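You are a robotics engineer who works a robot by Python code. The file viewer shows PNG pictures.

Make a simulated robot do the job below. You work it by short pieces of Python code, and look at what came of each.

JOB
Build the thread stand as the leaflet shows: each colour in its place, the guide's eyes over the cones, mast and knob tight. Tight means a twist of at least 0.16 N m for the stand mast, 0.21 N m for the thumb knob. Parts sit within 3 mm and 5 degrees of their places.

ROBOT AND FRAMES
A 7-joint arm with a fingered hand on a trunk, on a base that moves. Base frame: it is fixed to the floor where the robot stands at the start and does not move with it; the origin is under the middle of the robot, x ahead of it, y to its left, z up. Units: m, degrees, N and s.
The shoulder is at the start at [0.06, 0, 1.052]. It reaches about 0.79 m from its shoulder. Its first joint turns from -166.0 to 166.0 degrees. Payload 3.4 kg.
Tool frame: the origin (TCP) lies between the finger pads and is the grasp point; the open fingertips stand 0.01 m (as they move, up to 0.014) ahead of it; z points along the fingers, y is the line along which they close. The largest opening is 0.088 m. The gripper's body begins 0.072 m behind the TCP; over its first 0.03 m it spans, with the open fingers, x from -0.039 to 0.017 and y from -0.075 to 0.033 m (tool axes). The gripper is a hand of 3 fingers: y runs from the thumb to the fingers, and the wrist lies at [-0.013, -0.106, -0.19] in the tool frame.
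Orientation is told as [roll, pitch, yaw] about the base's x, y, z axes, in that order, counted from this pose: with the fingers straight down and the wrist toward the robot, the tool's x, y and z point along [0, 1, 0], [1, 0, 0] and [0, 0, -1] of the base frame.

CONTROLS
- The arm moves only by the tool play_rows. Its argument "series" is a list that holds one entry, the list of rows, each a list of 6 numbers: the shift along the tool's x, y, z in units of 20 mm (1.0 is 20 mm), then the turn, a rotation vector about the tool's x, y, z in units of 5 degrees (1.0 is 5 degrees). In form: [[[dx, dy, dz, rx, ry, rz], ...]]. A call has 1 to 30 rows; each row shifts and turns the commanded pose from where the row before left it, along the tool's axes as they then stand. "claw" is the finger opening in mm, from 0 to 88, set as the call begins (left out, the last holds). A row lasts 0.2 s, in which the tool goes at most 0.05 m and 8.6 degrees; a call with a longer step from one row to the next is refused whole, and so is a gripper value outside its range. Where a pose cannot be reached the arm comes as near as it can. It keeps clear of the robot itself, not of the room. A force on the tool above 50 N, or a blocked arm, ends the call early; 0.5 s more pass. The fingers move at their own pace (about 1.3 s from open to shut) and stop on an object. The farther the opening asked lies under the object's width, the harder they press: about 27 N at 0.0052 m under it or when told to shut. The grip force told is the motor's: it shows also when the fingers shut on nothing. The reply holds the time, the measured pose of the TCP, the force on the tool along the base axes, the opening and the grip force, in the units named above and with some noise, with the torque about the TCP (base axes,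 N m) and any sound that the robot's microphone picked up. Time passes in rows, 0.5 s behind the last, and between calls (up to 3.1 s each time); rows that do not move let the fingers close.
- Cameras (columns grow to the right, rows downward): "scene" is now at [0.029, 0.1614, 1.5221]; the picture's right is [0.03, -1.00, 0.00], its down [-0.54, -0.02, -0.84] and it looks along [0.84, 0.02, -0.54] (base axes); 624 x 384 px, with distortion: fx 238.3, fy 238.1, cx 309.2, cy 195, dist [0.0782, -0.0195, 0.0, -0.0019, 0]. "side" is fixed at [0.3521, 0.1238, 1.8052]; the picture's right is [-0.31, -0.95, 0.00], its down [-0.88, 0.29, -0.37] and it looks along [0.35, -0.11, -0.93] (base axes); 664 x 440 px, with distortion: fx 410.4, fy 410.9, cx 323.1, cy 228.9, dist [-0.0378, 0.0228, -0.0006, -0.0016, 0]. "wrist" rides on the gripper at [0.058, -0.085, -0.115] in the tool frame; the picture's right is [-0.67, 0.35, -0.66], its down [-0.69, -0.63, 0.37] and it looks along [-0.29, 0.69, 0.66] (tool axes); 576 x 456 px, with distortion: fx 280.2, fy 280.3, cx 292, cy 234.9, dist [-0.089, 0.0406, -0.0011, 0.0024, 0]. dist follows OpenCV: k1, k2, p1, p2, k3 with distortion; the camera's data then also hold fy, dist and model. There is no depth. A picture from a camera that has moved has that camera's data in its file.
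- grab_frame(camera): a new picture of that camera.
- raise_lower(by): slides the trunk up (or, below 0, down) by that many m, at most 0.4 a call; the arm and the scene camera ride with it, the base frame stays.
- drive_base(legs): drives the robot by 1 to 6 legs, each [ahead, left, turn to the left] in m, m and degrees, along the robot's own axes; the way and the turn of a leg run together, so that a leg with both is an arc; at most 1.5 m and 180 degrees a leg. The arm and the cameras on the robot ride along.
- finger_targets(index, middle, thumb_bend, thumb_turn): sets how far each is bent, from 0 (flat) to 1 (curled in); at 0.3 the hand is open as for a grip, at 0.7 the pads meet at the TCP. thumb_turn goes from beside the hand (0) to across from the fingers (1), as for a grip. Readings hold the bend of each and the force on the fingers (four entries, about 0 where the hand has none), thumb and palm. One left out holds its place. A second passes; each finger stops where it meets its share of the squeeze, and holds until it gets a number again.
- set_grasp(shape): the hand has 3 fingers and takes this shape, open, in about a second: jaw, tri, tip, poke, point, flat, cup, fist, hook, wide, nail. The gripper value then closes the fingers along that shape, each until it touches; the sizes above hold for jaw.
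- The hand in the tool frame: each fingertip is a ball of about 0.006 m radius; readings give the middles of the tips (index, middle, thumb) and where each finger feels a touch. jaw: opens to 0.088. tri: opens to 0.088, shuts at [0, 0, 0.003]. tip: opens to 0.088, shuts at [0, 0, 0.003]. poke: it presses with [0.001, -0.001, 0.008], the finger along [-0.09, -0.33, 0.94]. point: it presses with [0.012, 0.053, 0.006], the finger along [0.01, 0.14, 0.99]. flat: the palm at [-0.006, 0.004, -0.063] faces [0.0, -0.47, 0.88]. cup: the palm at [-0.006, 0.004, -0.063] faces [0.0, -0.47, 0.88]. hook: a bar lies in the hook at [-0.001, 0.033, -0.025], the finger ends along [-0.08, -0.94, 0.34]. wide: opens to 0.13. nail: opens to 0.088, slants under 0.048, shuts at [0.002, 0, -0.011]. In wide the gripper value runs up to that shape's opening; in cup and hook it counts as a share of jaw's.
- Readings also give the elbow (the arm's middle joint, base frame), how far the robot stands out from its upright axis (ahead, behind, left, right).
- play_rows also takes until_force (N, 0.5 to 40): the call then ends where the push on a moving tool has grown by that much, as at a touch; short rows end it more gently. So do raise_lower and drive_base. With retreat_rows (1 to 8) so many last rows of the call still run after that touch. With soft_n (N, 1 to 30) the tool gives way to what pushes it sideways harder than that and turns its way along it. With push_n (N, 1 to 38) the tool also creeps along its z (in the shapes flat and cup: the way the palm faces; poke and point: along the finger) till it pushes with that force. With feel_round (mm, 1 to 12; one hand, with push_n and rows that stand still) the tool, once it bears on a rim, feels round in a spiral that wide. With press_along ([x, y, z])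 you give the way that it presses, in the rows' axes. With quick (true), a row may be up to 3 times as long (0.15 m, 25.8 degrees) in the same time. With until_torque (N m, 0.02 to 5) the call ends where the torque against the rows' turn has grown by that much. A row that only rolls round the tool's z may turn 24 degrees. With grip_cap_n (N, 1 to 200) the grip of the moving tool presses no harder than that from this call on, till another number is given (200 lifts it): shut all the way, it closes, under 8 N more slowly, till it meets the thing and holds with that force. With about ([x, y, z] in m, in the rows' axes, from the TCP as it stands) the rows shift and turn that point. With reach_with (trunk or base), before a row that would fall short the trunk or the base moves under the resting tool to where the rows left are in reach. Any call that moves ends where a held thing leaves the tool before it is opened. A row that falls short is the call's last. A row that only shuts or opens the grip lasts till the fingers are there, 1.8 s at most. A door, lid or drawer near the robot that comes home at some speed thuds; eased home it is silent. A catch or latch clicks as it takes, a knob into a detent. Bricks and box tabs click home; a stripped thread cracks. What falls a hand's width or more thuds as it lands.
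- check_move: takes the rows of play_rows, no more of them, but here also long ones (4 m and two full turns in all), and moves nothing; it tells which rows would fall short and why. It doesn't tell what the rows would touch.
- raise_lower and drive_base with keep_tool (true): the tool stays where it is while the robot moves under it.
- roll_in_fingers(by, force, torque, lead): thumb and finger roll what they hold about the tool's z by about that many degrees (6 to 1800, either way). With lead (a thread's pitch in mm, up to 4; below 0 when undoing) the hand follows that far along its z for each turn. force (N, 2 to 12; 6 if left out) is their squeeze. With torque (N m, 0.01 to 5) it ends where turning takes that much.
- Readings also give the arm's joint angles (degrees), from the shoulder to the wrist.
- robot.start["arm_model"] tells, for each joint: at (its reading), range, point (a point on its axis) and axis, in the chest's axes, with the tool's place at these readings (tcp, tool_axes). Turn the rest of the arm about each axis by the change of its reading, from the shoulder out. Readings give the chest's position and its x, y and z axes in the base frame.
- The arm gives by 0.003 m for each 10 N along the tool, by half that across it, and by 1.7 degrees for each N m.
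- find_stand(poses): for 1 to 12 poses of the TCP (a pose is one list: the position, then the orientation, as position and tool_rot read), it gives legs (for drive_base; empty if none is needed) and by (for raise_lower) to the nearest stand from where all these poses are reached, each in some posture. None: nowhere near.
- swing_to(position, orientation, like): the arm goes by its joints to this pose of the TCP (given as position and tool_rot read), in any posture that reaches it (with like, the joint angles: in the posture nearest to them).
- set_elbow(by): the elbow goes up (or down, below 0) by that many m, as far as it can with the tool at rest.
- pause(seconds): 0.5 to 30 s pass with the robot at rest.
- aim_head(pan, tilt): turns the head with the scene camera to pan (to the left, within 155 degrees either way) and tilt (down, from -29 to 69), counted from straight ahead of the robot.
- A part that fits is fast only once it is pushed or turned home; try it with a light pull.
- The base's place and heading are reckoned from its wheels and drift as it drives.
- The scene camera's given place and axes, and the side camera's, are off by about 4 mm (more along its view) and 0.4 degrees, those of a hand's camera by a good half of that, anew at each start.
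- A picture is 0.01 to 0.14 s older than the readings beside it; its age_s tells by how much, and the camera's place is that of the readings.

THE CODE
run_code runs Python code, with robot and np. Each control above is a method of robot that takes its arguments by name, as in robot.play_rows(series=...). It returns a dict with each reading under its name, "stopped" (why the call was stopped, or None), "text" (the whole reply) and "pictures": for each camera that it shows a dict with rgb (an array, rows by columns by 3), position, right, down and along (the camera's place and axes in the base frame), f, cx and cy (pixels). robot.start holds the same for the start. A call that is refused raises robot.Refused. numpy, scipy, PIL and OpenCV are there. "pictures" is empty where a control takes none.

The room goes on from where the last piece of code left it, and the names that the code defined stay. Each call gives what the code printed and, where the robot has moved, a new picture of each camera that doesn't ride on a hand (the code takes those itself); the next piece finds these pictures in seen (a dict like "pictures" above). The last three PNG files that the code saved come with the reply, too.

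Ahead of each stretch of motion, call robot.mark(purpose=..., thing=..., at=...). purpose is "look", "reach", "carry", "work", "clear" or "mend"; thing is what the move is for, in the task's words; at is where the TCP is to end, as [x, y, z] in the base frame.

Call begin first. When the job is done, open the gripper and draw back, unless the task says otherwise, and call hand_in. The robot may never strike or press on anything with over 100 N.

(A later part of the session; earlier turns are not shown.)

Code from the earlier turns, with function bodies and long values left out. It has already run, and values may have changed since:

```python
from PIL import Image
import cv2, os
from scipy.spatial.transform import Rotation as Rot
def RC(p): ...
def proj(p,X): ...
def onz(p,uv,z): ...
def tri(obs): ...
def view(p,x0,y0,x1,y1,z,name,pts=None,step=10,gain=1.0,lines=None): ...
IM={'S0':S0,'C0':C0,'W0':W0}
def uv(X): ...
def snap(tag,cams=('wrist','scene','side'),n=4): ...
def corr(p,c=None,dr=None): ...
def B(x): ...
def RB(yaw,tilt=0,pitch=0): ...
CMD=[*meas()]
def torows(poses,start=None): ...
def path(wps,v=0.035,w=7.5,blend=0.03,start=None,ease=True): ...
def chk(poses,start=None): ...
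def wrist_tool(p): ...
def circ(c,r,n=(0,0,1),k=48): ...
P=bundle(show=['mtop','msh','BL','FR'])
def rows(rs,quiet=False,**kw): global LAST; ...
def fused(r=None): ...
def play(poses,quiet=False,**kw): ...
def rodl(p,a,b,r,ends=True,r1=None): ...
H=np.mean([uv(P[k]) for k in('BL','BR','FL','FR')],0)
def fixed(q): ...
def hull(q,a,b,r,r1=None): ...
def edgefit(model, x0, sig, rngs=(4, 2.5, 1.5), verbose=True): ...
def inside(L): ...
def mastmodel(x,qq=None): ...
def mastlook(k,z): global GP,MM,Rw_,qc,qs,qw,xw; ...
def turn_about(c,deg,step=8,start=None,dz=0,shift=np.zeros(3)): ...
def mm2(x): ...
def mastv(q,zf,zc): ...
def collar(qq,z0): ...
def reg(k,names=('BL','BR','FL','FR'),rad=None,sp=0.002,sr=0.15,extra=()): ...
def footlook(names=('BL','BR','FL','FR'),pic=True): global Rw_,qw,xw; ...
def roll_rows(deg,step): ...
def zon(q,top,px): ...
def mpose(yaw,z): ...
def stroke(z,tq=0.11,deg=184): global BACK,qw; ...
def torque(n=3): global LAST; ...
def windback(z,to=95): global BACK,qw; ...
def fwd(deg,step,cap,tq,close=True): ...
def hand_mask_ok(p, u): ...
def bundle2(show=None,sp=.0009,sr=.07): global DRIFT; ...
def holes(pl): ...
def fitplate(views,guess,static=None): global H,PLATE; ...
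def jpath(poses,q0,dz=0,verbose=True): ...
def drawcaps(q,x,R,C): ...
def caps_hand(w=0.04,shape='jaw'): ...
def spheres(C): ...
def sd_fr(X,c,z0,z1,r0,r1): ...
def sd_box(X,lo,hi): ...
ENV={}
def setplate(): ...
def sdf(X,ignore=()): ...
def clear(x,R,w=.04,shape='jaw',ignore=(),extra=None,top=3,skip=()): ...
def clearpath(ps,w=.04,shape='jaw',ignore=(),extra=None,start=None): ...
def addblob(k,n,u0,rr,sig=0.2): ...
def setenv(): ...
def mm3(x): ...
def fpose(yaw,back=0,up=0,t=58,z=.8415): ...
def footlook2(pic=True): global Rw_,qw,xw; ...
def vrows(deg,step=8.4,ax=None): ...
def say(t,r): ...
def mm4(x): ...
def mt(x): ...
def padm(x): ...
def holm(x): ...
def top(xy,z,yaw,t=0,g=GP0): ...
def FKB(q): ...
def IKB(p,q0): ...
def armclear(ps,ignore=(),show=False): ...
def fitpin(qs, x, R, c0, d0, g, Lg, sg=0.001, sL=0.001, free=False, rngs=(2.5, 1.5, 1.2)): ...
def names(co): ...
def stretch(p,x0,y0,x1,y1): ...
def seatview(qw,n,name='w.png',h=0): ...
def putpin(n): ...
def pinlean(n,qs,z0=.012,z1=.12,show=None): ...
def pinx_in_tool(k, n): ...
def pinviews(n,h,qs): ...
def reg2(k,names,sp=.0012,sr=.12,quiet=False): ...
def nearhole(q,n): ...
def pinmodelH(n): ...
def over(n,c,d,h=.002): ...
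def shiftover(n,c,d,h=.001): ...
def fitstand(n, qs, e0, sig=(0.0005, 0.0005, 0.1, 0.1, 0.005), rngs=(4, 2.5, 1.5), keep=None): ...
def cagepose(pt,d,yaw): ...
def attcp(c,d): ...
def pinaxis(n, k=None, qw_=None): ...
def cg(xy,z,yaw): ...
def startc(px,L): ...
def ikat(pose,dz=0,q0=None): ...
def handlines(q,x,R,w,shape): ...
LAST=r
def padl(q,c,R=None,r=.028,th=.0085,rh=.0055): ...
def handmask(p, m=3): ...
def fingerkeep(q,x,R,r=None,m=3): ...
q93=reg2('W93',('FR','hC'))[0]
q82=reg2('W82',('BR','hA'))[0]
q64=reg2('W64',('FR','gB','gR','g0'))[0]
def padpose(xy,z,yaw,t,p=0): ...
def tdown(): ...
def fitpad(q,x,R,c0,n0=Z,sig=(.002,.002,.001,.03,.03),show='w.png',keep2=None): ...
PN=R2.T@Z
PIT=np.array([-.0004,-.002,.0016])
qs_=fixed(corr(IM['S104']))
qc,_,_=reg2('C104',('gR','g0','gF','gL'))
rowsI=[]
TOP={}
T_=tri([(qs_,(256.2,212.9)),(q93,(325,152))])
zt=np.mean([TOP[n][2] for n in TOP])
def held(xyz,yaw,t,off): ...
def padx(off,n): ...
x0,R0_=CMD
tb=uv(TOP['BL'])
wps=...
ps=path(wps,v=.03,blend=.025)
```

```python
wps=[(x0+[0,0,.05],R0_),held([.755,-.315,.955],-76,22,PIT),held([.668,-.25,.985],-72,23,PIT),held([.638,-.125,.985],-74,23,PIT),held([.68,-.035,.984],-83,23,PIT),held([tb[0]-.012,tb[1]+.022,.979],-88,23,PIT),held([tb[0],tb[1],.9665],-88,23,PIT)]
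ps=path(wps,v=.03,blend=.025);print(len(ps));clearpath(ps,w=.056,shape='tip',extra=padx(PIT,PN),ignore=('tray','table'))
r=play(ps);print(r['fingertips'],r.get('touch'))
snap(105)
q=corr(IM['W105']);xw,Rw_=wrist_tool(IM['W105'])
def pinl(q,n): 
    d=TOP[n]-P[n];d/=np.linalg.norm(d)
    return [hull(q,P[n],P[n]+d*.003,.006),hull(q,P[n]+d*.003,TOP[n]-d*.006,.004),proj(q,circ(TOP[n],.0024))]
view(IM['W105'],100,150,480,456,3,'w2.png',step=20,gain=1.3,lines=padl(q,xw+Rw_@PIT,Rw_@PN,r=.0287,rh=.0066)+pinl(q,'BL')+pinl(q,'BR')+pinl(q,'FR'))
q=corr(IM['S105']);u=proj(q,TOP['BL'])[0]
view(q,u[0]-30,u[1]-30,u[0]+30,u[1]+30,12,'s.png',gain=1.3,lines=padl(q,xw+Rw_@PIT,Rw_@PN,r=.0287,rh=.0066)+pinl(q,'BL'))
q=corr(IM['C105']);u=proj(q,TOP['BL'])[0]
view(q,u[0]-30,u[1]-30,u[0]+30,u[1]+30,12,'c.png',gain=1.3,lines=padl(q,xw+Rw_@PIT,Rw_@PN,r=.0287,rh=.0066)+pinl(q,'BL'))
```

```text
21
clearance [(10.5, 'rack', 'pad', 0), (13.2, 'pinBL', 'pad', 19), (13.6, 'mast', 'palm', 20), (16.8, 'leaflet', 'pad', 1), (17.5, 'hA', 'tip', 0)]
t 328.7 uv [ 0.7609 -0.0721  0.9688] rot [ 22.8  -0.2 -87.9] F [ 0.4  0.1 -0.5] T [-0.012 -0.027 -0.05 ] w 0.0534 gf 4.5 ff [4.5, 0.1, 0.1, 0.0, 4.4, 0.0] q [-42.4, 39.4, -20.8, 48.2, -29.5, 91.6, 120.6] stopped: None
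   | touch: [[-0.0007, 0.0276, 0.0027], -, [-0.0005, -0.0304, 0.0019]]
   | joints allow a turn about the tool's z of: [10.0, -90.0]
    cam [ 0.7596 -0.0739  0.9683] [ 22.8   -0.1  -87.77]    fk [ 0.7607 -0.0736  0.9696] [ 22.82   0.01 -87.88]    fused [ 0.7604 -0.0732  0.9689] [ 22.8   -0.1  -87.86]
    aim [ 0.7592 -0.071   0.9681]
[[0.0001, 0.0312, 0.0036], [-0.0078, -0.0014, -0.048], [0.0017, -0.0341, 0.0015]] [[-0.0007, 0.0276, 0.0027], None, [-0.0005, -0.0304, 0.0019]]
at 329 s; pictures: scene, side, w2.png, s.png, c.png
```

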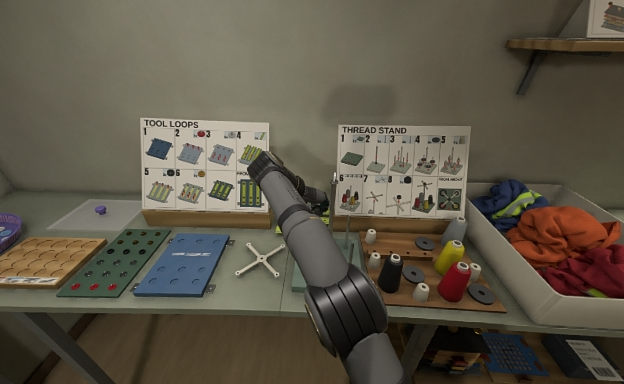

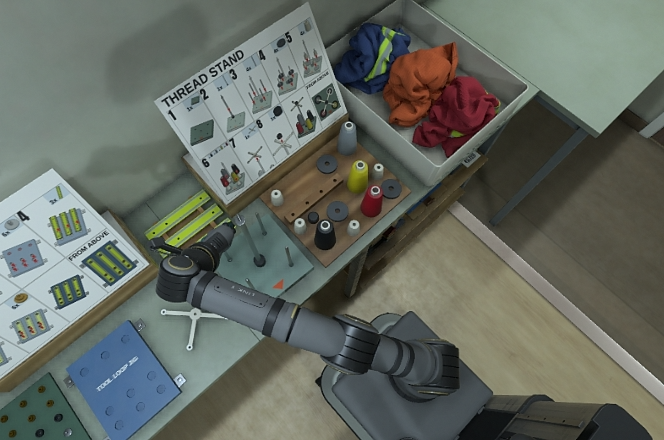

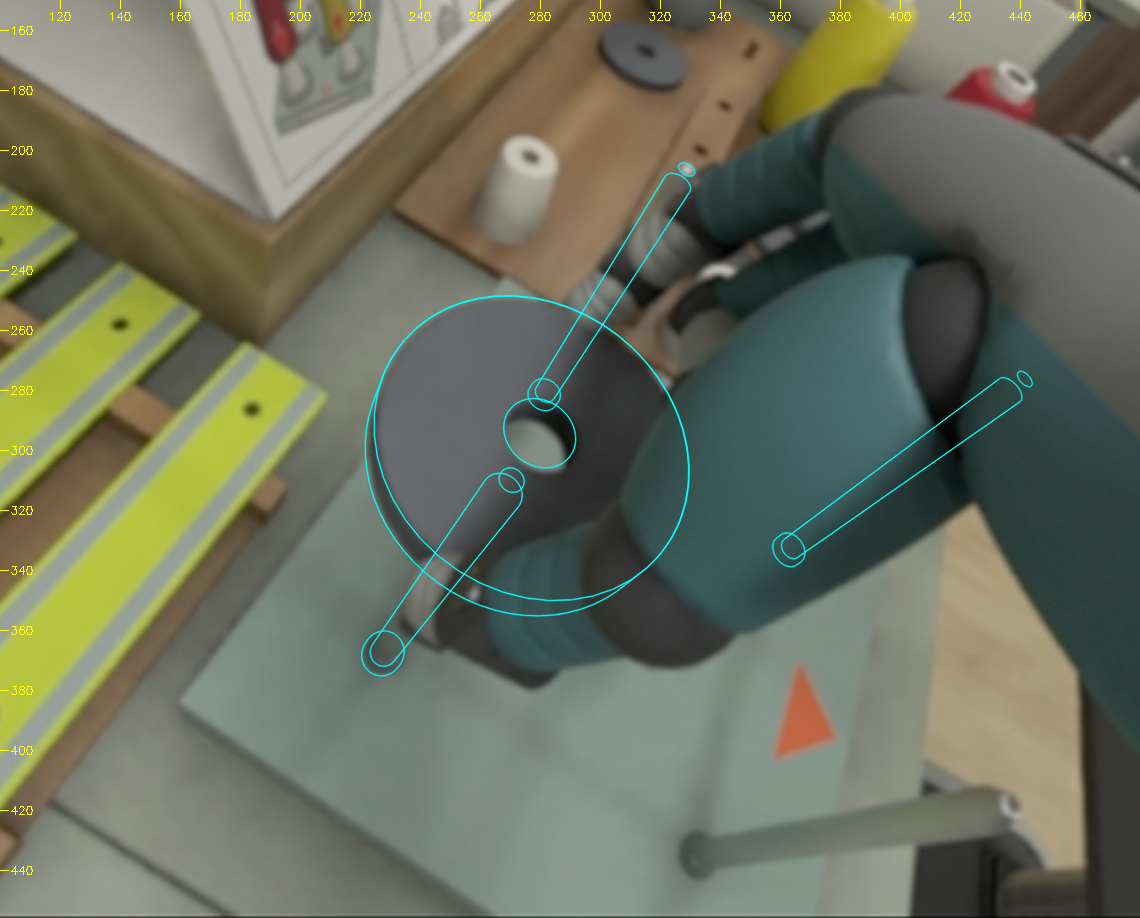

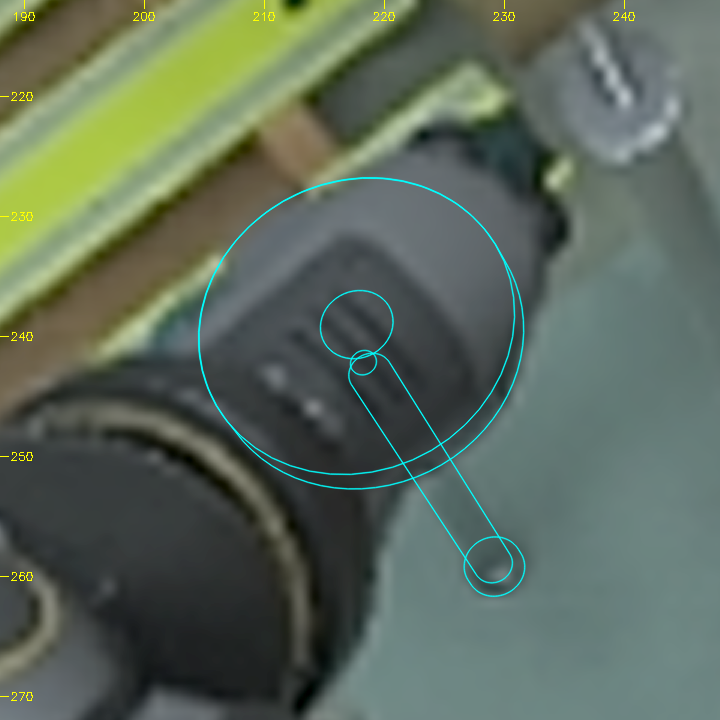

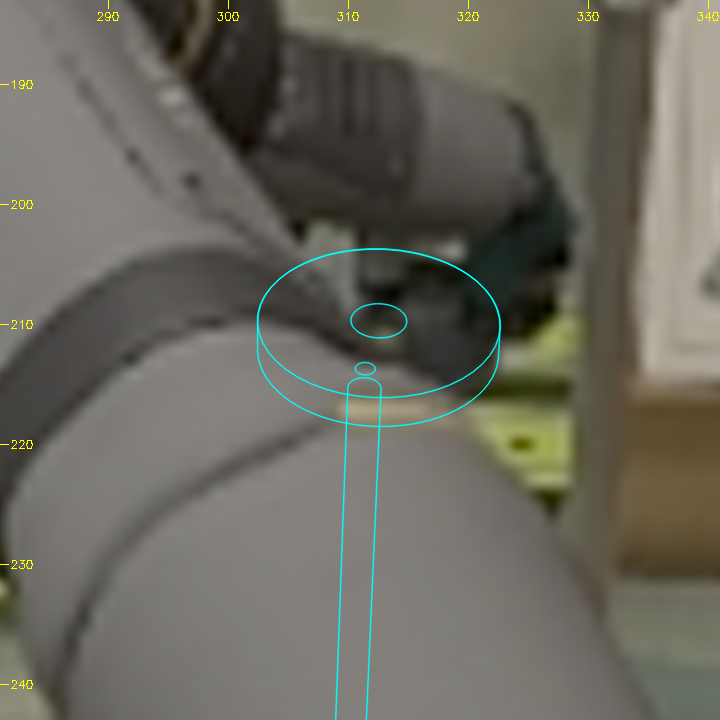

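```python
def regpins(k,feats,sp=.0012,sr=.12,show=None,extra=()):
    # feats: ('c',n) collar, ('s',n,z0,z1) shaft, ('foot',) ; the camera is nudged till their outlines fit
    p=IM[k];q0=corr(p);x,R=wrist_tool(p);kp=fingerkeep(fixed(q0),x,R)
    keeps=[kp]+list(extra);kk=lambda u:all(f(u) for f in keeps)
    def mk(e):
        q=dict(q0);q['position']=q0['position']+B(e[:3]);Rr=RC(q0)@Rot.from_rotvec(B(e[3:])).as_matrix().T;q['right'],q['down'],q['along']=Rr;q['done']=True;return q
    def model(e):
        q=mk(e);M=[]
        for f in feats:
            if f[0]=='c':
                n=f[1];sh=inside(hull(q,P[n],P[n]+[0,0,.05],.004));M.append((q,hull(q,P[n]+[0,0,.0005],P[n]+[0,0,.0025],.0058),(lambda u,s=sh:kk(u) and s(u)),1))
            elif f[0]=='s':
                n=f[1];d=(TOP[n]-P[n])/.1275
                for L in rodl(q,P[n]+d*f[2],P[n]+d*f[3],.0039,ends=False): M.append((q,L,kk,.35))
            elif f[0]=='m':
                for L in rodl(q,B([H[0],H[1],f[1]]),B([H[0],H[1],f[2]]),.006,ends=False): M.append((q,L,kk,.3))
            elif f[0]=='o':
                M.append((q,proj(q,circ(f[1],f[2])),kk,f[3] if len(f)>3 else .6))
        return M
    e,E=edgefit(model,np.zeros(6),np.r_[[sp]*3,[np.radians(sr)]*3],rngs=(3.5,2,1.2),verbose=False)
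    q=mk(e);D=Rot.from_rotvec(B(e[3:])).as_matrix();x2=p['position']+B(e[:3])+D@(x-p['position'])
    print(k,'shift',(e[:3]*1000).round(1),np.degrees(e[3:]).round(2),'tool',uv(x2),[len(a) for a in E])
    if show: view(q,*show,min(4,1200/(show[2]-show[0])),'w.png',step=20,gain=1.4,lines=[m[1] for m in model(e)])
    return q,x2,D@R
padkeep=inside(hull(fixed(corr(IM['W105'])),xw+Rw_@(PIT-PN*.009),xw+Rw_@PIT,.03))
qw,xw,Rw_=regpins('W105',[('c','BL'),('c','FL'),('s','FL',.008,.11)],show=(200,330,460,456),extra=[padkeep])
view(stretch(qw,210,350,245,385),205,345,255,395,14,'w2.png',step=5)
print('pad centre - pin top',uv(xw+Rw_@PIT-TOP['BL']))
```

```text
W105 shift [0.2 0.6 0.3] [-0.04 -0.02  0.04] tool [ 0.7599 -0.0734  0.9686] [27, 29, 77, 80]
pad centre - pin top [ 0.0007 -0.0025  0.0145]
at 329 s; pictures: w.png, w2.png
```

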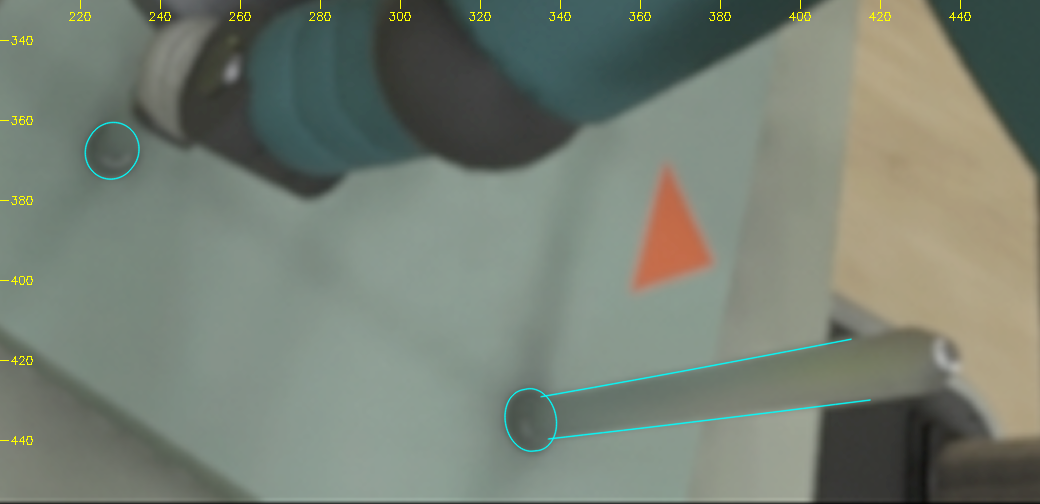

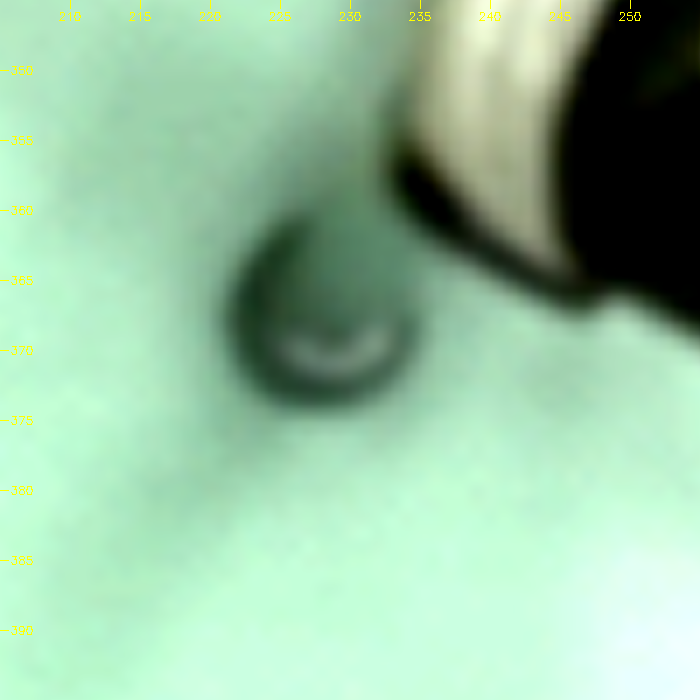

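```python
def onpin(n,z): 
    return P[n]+(TOP[n]-P[n])*(min(z,TOP[n][2])-P[n][2])/.1275+[0,0,max(0,z-TOP[n][2])]
CMD[:]=xw,Rw_
R_=RB(-88,23)
zs=[.965,.958,.95,.935,.915,.895,.875,.858,.8445]
ps=[(onpin('BL',z)-R_@PIT,R_) for z in zs]
clearpath(ps,w=.056,shape='tip',ignore=('plate','table'));armclear(ps)
r=play(ps,until_force=4);print(r['fingertips'],r.get('touch'))
snap(106)
qw,xw,Rw_=regpins('W106',[('s','BL',.045,.11)],sp=.001)
view(qw,130,150,430,420,3.5,'w2.png',step=20,gain=1.4,lines=padl(qw,xw+Rw_@PIT,Rw_@PN,r=.0287,rh=.0066)+pinl(qw,'BL'))
print('pad centre - pin axis',uv(xw+Rw_@PIT-P['BL']))
```

```text
clearance [(7.1, 'pinBL', 'mid', 8), (12.8, 'mast', 'palm', 0), (24.8, 'foot', 'mid', 8), (31.1, 'pinFL', 'flange', 8), (40.1, 'guide', 'tip', 8)]
forearm [(57, 'pinFL', 8), (93, 'mast', 8), (97, 'pinBL', 8)] j6 79.0 94.0 end [-33.  40.  -0.  69. -44.  79. 140.] maxstep 16.0
t 334.4 uv [ 0.7597 -0.0698  0.8464] rot [ 23.2  -0.1 -88.4] F [ 0.   0.5 -0.5] T [0.021 0.023 0.04 ] w 0.053 gf 5.5 ff [4.5, 0.1, 0.0, 0.0, 4.5, 0.0] q [-45.8, 41.3, -21.1, 68.7, -30.3, 74.7, 135.0] stopped: None
   | touch: [[-0.0004, 0.0266, 0.0029], -, [-0.0012, -0.0296, 0.0015]]
   | joints allow a turn about the tool's z of: [50.0, -90.0]
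    cam [ 0.7607 -0.0698  0.8457] [ 23.34  -0.17 -88.3 ]    fk [ 0.761  -0.0704  0.8464] [ 23.29  -0.08 -88.43]    fused [ 0.7605 -0.07    0.8461] [ 23.28  -0.11 -88.38]
    aim [ 0.7606 -0.0694  0.8461]
[[0.0001, 0.0312, 0.0036], [-0.0078, -0.0014, -0.048], [0.0006, -0.0344, 0.0022]] [[-0.0004, 0.0266, 0.0029], None, [-0.0012, -0.0296, 0.0015]]
W106 shift [1.7 0.1 0. ] [0.   1.42 0.  ] tool [ 0.7592 -0.0696  0.8459] [9, 24]
pad centre - pin axis [-0.0017 -0.0005  0.0192]
at 334 s; pictures: scene, side, w2.png
```

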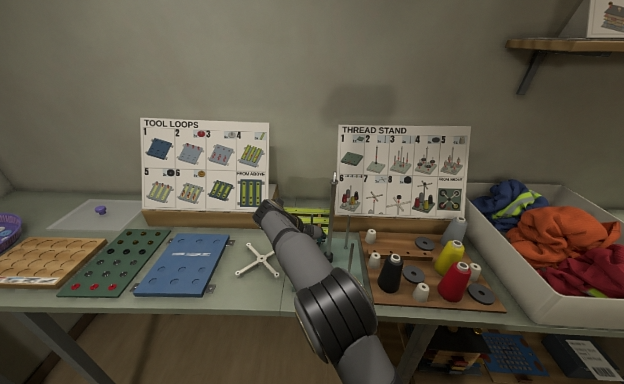

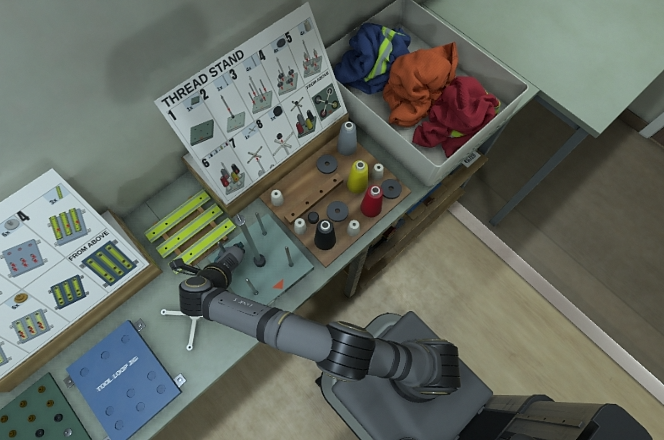

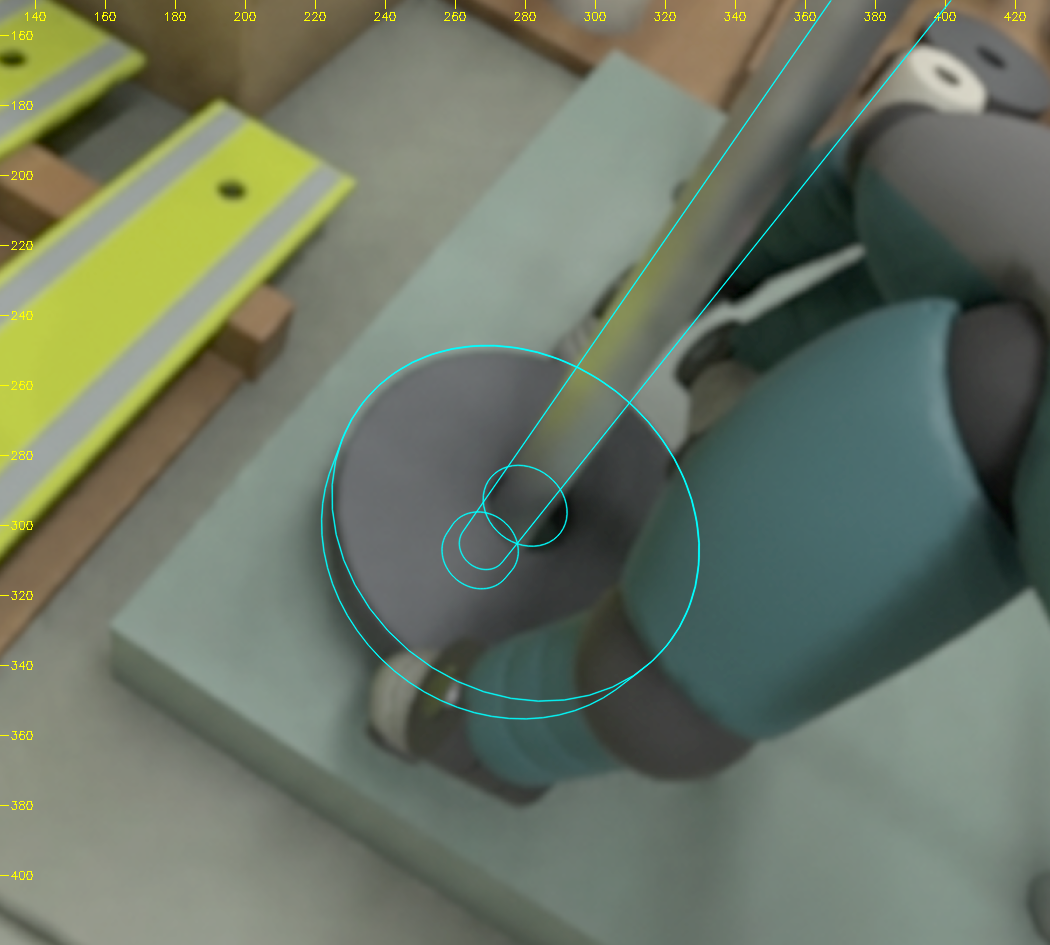

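```python
CMD[:]=fused();x0,R0_=CMD;x0=x0+B([.001,.0006,0])
r=play([(x0-[0,0,dz],R0_) for dz in(.002,.006,.009,.011,.013,.015)],until_force=3.5);print(r['fingertips'],r.get('touch'))
snap(107,('wrist',))
qw=fixed(corr(IM['W107']));xw,Rw_=wrist_tool(IM['W107'])
view(qw,190,210,370,390,5.5,'w2.png',step=20,gain=1.6,lines=padl(qw,P['BL']+[0,0,.0085],r=.0287,rh=.0066)+pinl(qw,'BL')[:1])
print('pad top centre - hole',uv(CMD[0]+CMD[1]@PIT-P['BL']))
```

```text
t 336.1 uv [ 0.7592 -0.0672  0.837 ] rot [ 23.4   0.  -88.3] F [ 0.5 -0.4  0.7] T [-0.027  0.012  0.02 ] w 0.0532 gf 5.8 ff [5.0, 0.0, 0.1, 0.0, 4.4, 0.0] q [-46.0, 42.0, -21.1, 69.3, -30.3, 73.8, 135.8] stopped: stopped in row 6: the force on the tool changed by as much as was asked; the commanded pose now lies on the row's line, as far along as the tool got
   | touch: [[-0.0001, 0.0273, 0.003], -, [-0.0003, -0.0298, 0.0014]]
   | joints allow a turn about the tool's z of: [50.0, -90.0]
   | stopped in row 6: the force on the tool changed by as much as was asked; the commanded pose now lies on the row's line, as far along as the tool got
    cam [ 0.7598 -0.0688  0.8375] [ 23.23  -0.18 -88.24]    fk [ 0.7608 -0.069   0.8374] [ 23.26  -0.15 -88.35]    fused [ 0.7599 -0.0683  0.8373] [ 23.3   -0.11 -88.3 ]
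    aim [ 0.7615 -0.0694  0.8311]
[[0.0001, 0.0312, 0.0036], [-0.0078, -0.0014, -0.048], [0.001, -0.0342, 0.002]] [[-0.0001, 0.0273, 0.003], None, [-0.0003, -0.0298, 0.0014]]
pad top centre - hole [-0.0009  0.0008  0.0107]
at 336 s; pictures: scene, side, w2.png
```

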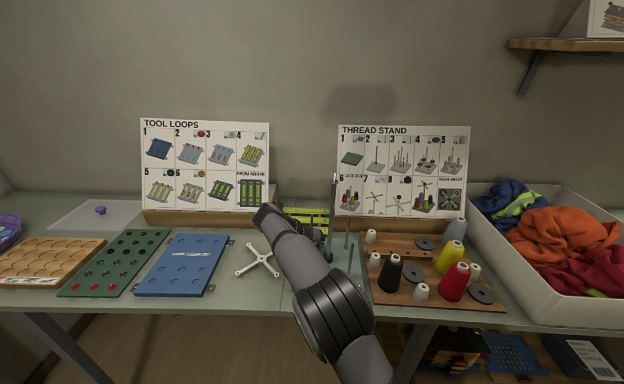

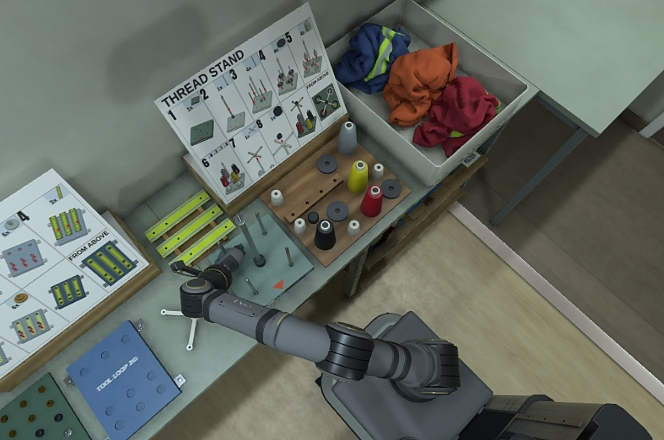

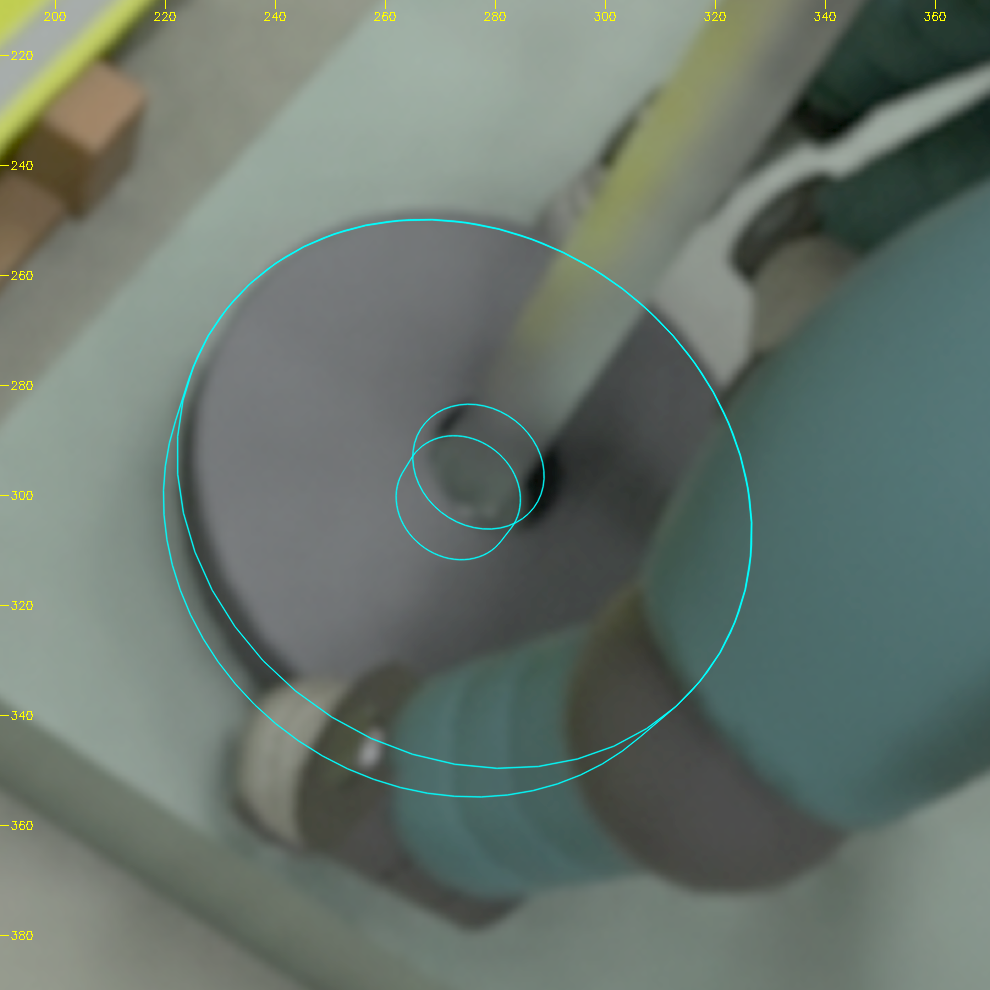

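```python
x0,R0_=CMD
r=rows(torows([(x0+B([.0008,-.0004,0]),R0_),(x0+B([.0017,-.0008,0]),R0_)])+[[0]*6]*3,push_n=2.5,press_along=tdown());print(r['fingertips'],r.get('touch'))
snap(108,('wrist',))
qw=fixed(corr(IM['W108']));xw,Rw_=wrist_tool(IM['W108'])
view(qw,190,210,370,390,5.5,'w2.png',step=20,gain=1.6,lines=padl(qw,P['BL']+[0,0,.0085],r=.0287,rh=.0066)+pinl(qw,'BL')[:1])
print('pad top centre - hole',uv(CMD[0]+CMD[1]@PIT-P['BL']))
```

```text
t 337.3 uv [ 0.7612 -0.0683  0.8364] rot [ 23.5   0.  -88.3] F [0.9 0.8 2. ] T [-0.04  -0.015  0.01 ] w 0.0534 gf 5.4 ff [6.1, 0.0, 0.0, 0.0, 5.0, 0.1] q [-45.9, 42.4, -21.0, 68.9, -30.2, 73.7, 135.8] stopped: None
   | mean force: [0.42, -0.27, 0.69]
   | touch: [[-0.0013, 0.0283, 0.005], -, [-0.0014, -0.0313, 0.0032]]
   | joints allow a turn about the tool's z of: [50.0, -90.0]
    cam [ 0.7614 -0.0685  0.8362] [ 23.36  -0.11 -88.22]    fk [ 0.7619 -0.0676  0.8359] [ 23.29  -0.06 -88.24]    fused [ 0.7615 -0.0681  0.8362] [ 23.38  -0.06 -88.26]
[[0.0001, 0.0312, 0.0036], [-0.0078, -0.0014, -0.048], [0.001, -0.0342, 0.002]] [[-0.0013, 0.0283, 0.005], None, [-0.0014, -0.0313, 0.0032]]
pad top centre - hole [0.0006 0.001  0.0095]
at 337 s; pictures: scene, side, w2.png
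```

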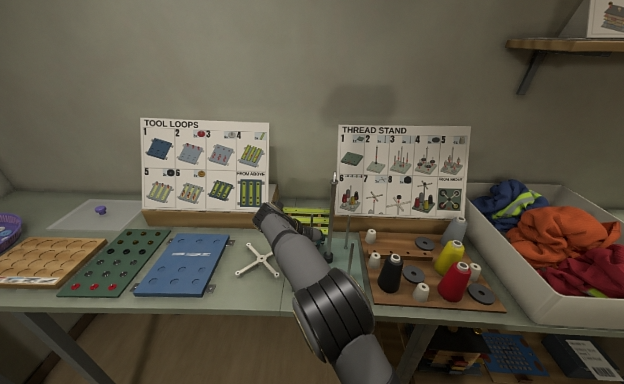

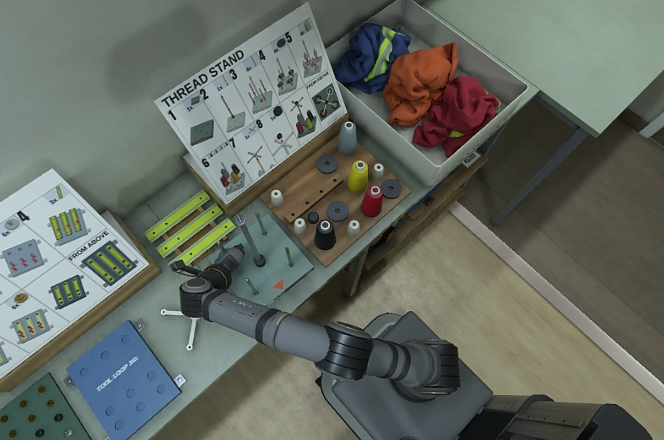

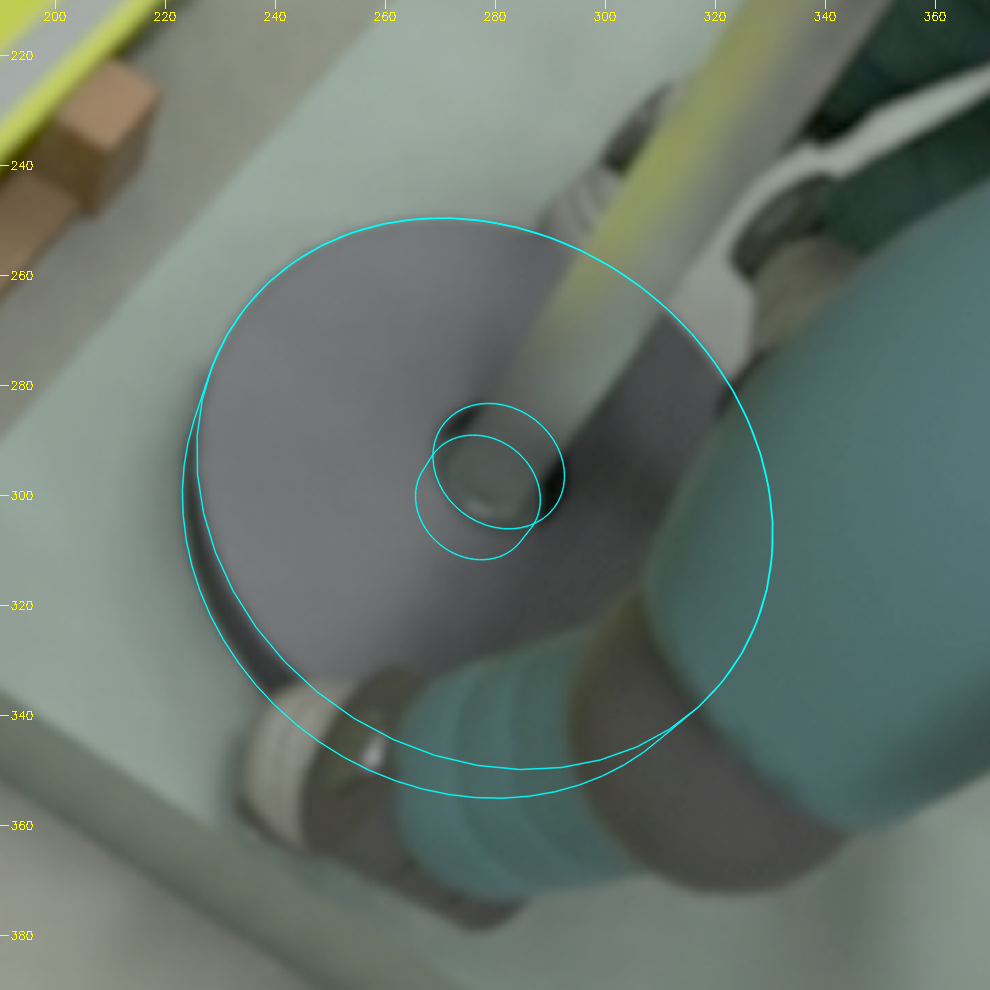

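```python
def putpad(n): ENV['pad'+n]=('fr',uv(P[n]),.825,.835,.029,.029)
putpad('BL')
x0,R0_=CMD
dB=uv(P['dB']);YB,TB=-114,23
wps=[(x0+B([-.002,0,.04]),R0_),held([.752,-.06,.975],-88,23,PIT),held([.68,-.03,.988],-83,23,PIT),held([.633,-.125,.988],-76,23,PIT),held([.665,-.26,.988],-82,23,PIT),padpose([.775,-.40],.955,-106,TB),padpose(dB,.90,YB,TB),padpose(dB,.8225,YB,TB)]
ps=path(wps,v=.037,blend=.025);print(len(ps));clearpath(ps,w=.066,shape='tip',ignore=('tray','table','plate','dB','padBL'));armclear(ps);chk(ps)
```

```text
23
clearance [(6.3, 'pinBL', 'mid', 0), (11.9, 'grey', 'tip', 22), (14.3, 'mast', 'fing', 5), (16.1, 'leaflet', 'tip', 21), (22.5, 'rack', 'mid', 22)]
forearm [(57, 'black', 22), (84, 'pinBR', 22), (85, 'leaflet', 22)] j6 69.0 96.0 end [  8.  47.  -0.  61. -45.  70. 130.] maxstep 15.0
23 every row is in reach
fingertips at the last pose, as now bent (base frame): [[0.914, -0.101, 0.818], [0.887, -0.068, 0.863], [0.914, -0.036, 0.82]]
at 337 s; pictures: scene, side
```

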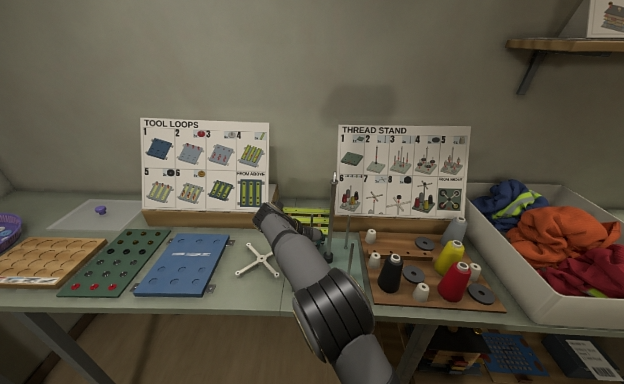

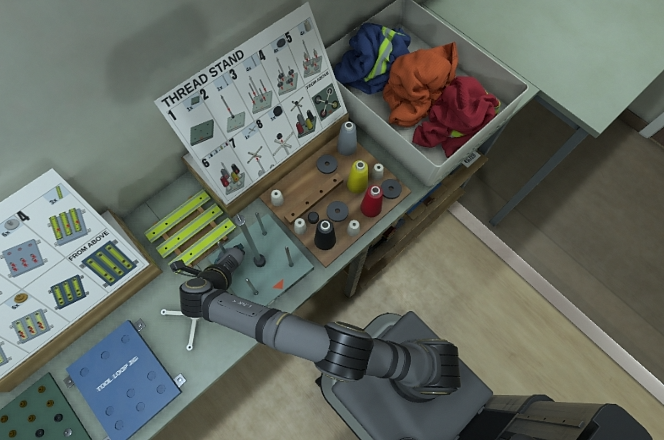

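```python
import inspect
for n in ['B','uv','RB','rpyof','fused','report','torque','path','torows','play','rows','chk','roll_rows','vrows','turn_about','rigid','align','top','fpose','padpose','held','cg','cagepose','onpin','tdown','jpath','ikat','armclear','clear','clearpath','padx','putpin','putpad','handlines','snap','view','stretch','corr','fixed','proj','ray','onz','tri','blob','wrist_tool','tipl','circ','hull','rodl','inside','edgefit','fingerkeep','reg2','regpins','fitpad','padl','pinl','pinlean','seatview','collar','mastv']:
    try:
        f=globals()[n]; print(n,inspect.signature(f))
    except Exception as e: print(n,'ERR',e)
print(len(ps), uv(ps[0][0]), uv(ps[-1][0]))
print(ENV.keys())
for k,v in ENV.items(): print(k,v if not hasattr(v,'shape') else v.shape)
print(CMD)
```

```text
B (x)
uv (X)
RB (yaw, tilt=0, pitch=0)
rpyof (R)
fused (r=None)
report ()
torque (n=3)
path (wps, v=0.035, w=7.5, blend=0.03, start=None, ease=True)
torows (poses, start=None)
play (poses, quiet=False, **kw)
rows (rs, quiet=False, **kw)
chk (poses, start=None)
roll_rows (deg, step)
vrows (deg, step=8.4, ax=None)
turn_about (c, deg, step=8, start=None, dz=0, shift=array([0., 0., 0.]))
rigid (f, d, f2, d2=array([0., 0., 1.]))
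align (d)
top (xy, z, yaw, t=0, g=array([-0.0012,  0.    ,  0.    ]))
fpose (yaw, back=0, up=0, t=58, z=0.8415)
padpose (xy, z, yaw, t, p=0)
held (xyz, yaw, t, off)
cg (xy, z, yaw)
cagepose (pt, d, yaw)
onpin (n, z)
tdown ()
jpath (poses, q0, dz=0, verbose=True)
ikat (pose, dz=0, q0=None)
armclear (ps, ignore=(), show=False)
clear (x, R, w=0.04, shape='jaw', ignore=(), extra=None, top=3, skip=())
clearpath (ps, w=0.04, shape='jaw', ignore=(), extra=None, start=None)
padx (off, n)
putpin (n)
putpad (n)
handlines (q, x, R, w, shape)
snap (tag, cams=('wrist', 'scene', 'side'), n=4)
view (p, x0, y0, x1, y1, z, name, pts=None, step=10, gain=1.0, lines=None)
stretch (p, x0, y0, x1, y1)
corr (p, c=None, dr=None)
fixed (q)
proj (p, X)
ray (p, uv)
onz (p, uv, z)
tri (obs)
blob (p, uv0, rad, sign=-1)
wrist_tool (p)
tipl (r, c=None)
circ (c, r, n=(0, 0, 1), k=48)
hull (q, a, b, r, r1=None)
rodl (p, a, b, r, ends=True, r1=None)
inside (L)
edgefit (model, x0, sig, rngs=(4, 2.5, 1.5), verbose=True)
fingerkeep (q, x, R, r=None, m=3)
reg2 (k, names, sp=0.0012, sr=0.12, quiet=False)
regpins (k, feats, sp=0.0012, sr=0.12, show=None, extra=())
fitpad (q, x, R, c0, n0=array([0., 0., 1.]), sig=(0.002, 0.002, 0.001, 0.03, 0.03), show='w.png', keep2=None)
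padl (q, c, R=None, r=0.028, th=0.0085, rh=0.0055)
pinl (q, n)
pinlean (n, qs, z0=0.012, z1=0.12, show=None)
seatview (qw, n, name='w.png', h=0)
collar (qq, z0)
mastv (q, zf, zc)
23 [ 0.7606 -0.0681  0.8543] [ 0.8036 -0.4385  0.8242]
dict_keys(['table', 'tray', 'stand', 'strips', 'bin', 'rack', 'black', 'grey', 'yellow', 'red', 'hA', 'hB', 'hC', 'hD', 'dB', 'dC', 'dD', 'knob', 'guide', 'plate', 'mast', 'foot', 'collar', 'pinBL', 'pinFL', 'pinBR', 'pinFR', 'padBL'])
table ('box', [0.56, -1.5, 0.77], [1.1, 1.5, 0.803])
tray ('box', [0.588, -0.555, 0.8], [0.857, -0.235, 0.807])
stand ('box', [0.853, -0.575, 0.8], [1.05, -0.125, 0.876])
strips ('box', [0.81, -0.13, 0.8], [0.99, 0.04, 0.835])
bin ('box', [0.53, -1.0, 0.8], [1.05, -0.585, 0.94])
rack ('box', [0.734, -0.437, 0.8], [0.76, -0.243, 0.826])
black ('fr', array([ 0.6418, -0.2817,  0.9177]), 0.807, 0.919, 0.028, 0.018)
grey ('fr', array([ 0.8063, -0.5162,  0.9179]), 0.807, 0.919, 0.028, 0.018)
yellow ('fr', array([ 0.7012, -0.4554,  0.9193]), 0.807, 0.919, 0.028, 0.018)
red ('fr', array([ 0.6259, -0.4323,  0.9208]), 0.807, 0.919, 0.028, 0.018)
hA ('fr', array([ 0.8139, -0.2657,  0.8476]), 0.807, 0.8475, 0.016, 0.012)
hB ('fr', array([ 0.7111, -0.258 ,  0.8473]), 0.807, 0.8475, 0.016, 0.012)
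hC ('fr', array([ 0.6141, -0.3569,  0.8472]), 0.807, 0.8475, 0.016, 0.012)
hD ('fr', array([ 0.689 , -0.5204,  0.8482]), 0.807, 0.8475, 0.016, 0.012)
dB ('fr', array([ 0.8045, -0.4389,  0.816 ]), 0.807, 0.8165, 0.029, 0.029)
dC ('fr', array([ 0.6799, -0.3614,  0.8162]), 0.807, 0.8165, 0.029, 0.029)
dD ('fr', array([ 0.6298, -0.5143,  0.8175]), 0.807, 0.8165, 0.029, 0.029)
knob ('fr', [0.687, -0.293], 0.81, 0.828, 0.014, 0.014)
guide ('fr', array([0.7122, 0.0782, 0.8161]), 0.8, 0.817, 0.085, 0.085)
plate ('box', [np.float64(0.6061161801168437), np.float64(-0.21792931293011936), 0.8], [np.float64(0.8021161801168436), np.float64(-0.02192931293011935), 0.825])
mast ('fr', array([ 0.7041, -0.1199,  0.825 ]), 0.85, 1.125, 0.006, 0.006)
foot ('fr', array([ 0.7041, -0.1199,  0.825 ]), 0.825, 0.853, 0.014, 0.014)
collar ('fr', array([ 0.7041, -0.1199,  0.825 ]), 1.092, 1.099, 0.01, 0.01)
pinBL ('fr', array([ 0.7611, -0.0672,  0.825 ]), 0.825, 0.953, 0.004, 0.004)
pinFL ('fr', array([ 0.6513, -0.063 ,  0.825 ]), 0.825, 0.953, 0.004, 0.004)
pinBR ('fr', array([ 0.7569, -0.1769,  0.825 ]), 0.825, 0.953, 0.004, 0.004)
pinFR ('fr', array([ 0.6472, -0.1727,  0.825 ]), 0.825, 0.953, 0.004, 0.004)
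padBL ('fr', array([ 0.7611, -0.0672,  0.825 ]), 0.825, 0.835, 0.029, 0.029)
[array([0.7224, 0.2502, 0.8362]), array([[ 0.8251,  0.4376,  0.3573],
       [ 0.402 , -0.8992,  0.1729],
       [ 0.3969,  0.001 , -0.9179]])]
at 337 s; pictures: none, as the robot has not moved
```

```python
robot.mark(purpose='reach',thing='second felt pad',at=[float(v) for v in ps[-1][0]])
r=rows([[0]*6]+torows(ps),claw=66)
snap(109)
q=IM['W109']
print(q['rgb'].shape)
from PIL import Image
Image.fromarray(q['rgb']).resize((1152,912),Image.LANCZOS).save('w.png')
```

```text
t 343.5 uv [ 0.8052 -0.4367  0.8219] rot [  22.7    0.3 -113.7] F [-0.5  0.   0. ] T [ 0.005 -0.013  0.02 ] w 0.0667 gf 0.0 ff [0.0, 0.0, 0.0, 0.0, 0.0, 0.0] q [-11.6, 52.3, -37.1, 60.2, -13.9, 63.2, 116.6] stopped: None
   | joints allow a turn about the tool's z of: [20.0, -200.0]
    cam [ 0.8062 -0.4361  0.8233] [  22.75    0.27 -113.64]    fk [ 0.8061 -0.438   0.8231] [  22.79    0.27 -113.75]    fused [ 0.8058 -0.437   0.8228] [  22.74    0.28 -113.7 ]
(456, 576, 3)
at 343 s; pictures: scene, side, w.png
```

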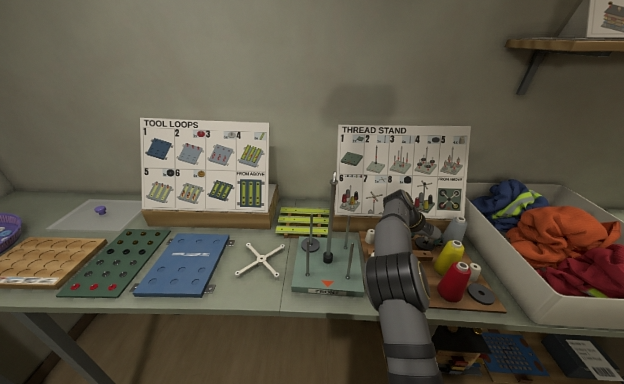

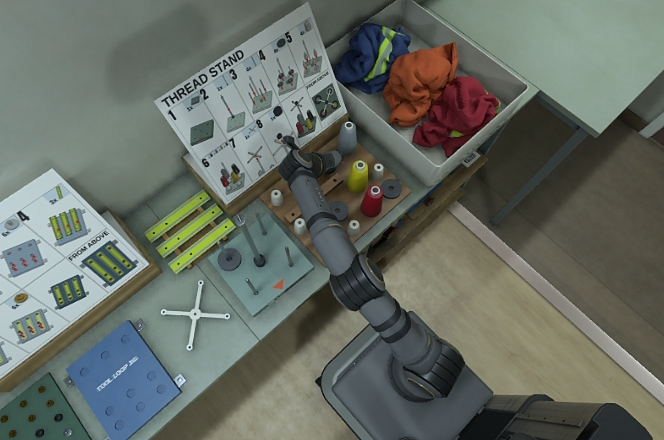

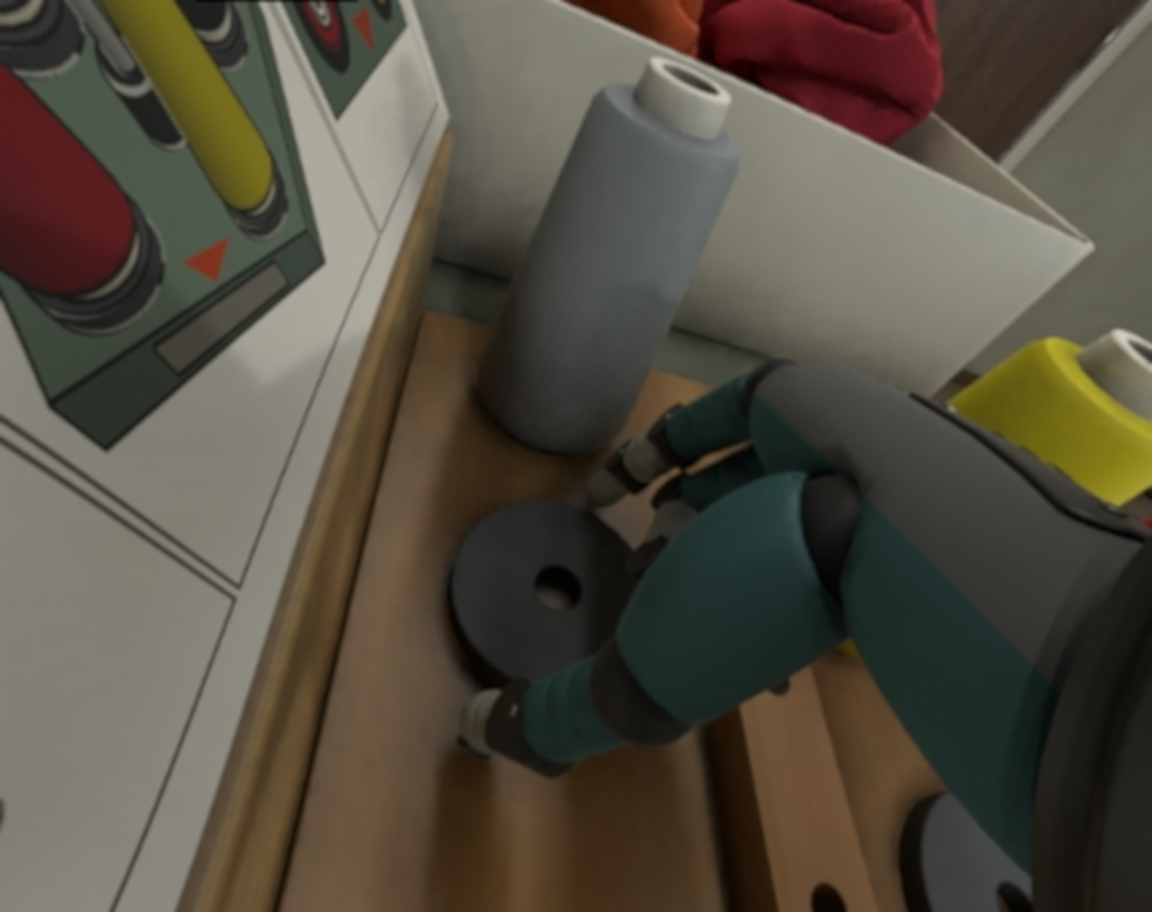

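```python
import dis
q=fixed(corr(IM['W109']));x,R=wrist_tool(IM['W109'])
c,n=fitpad(q,x,R,B([.8045,-.4389,.8162]),sig=(.002,.002,.0007,.01,.01))
print(LAST['fingertips'])
```

```text
pad top centre [ 0.8056 -0.4403  0.8159] tilt [ 0.  -3.4] in tool [-0.0018  0.0041  0.0073] [ 0.408  0.05  -0.911] [164, 19]
[[0.0, 0.0395, 0.0043], [-0.0078, -0.0025, -0.0394], [0.0011, -0.0402, 0.0023]]
at 343 s; pictures: w.png
```

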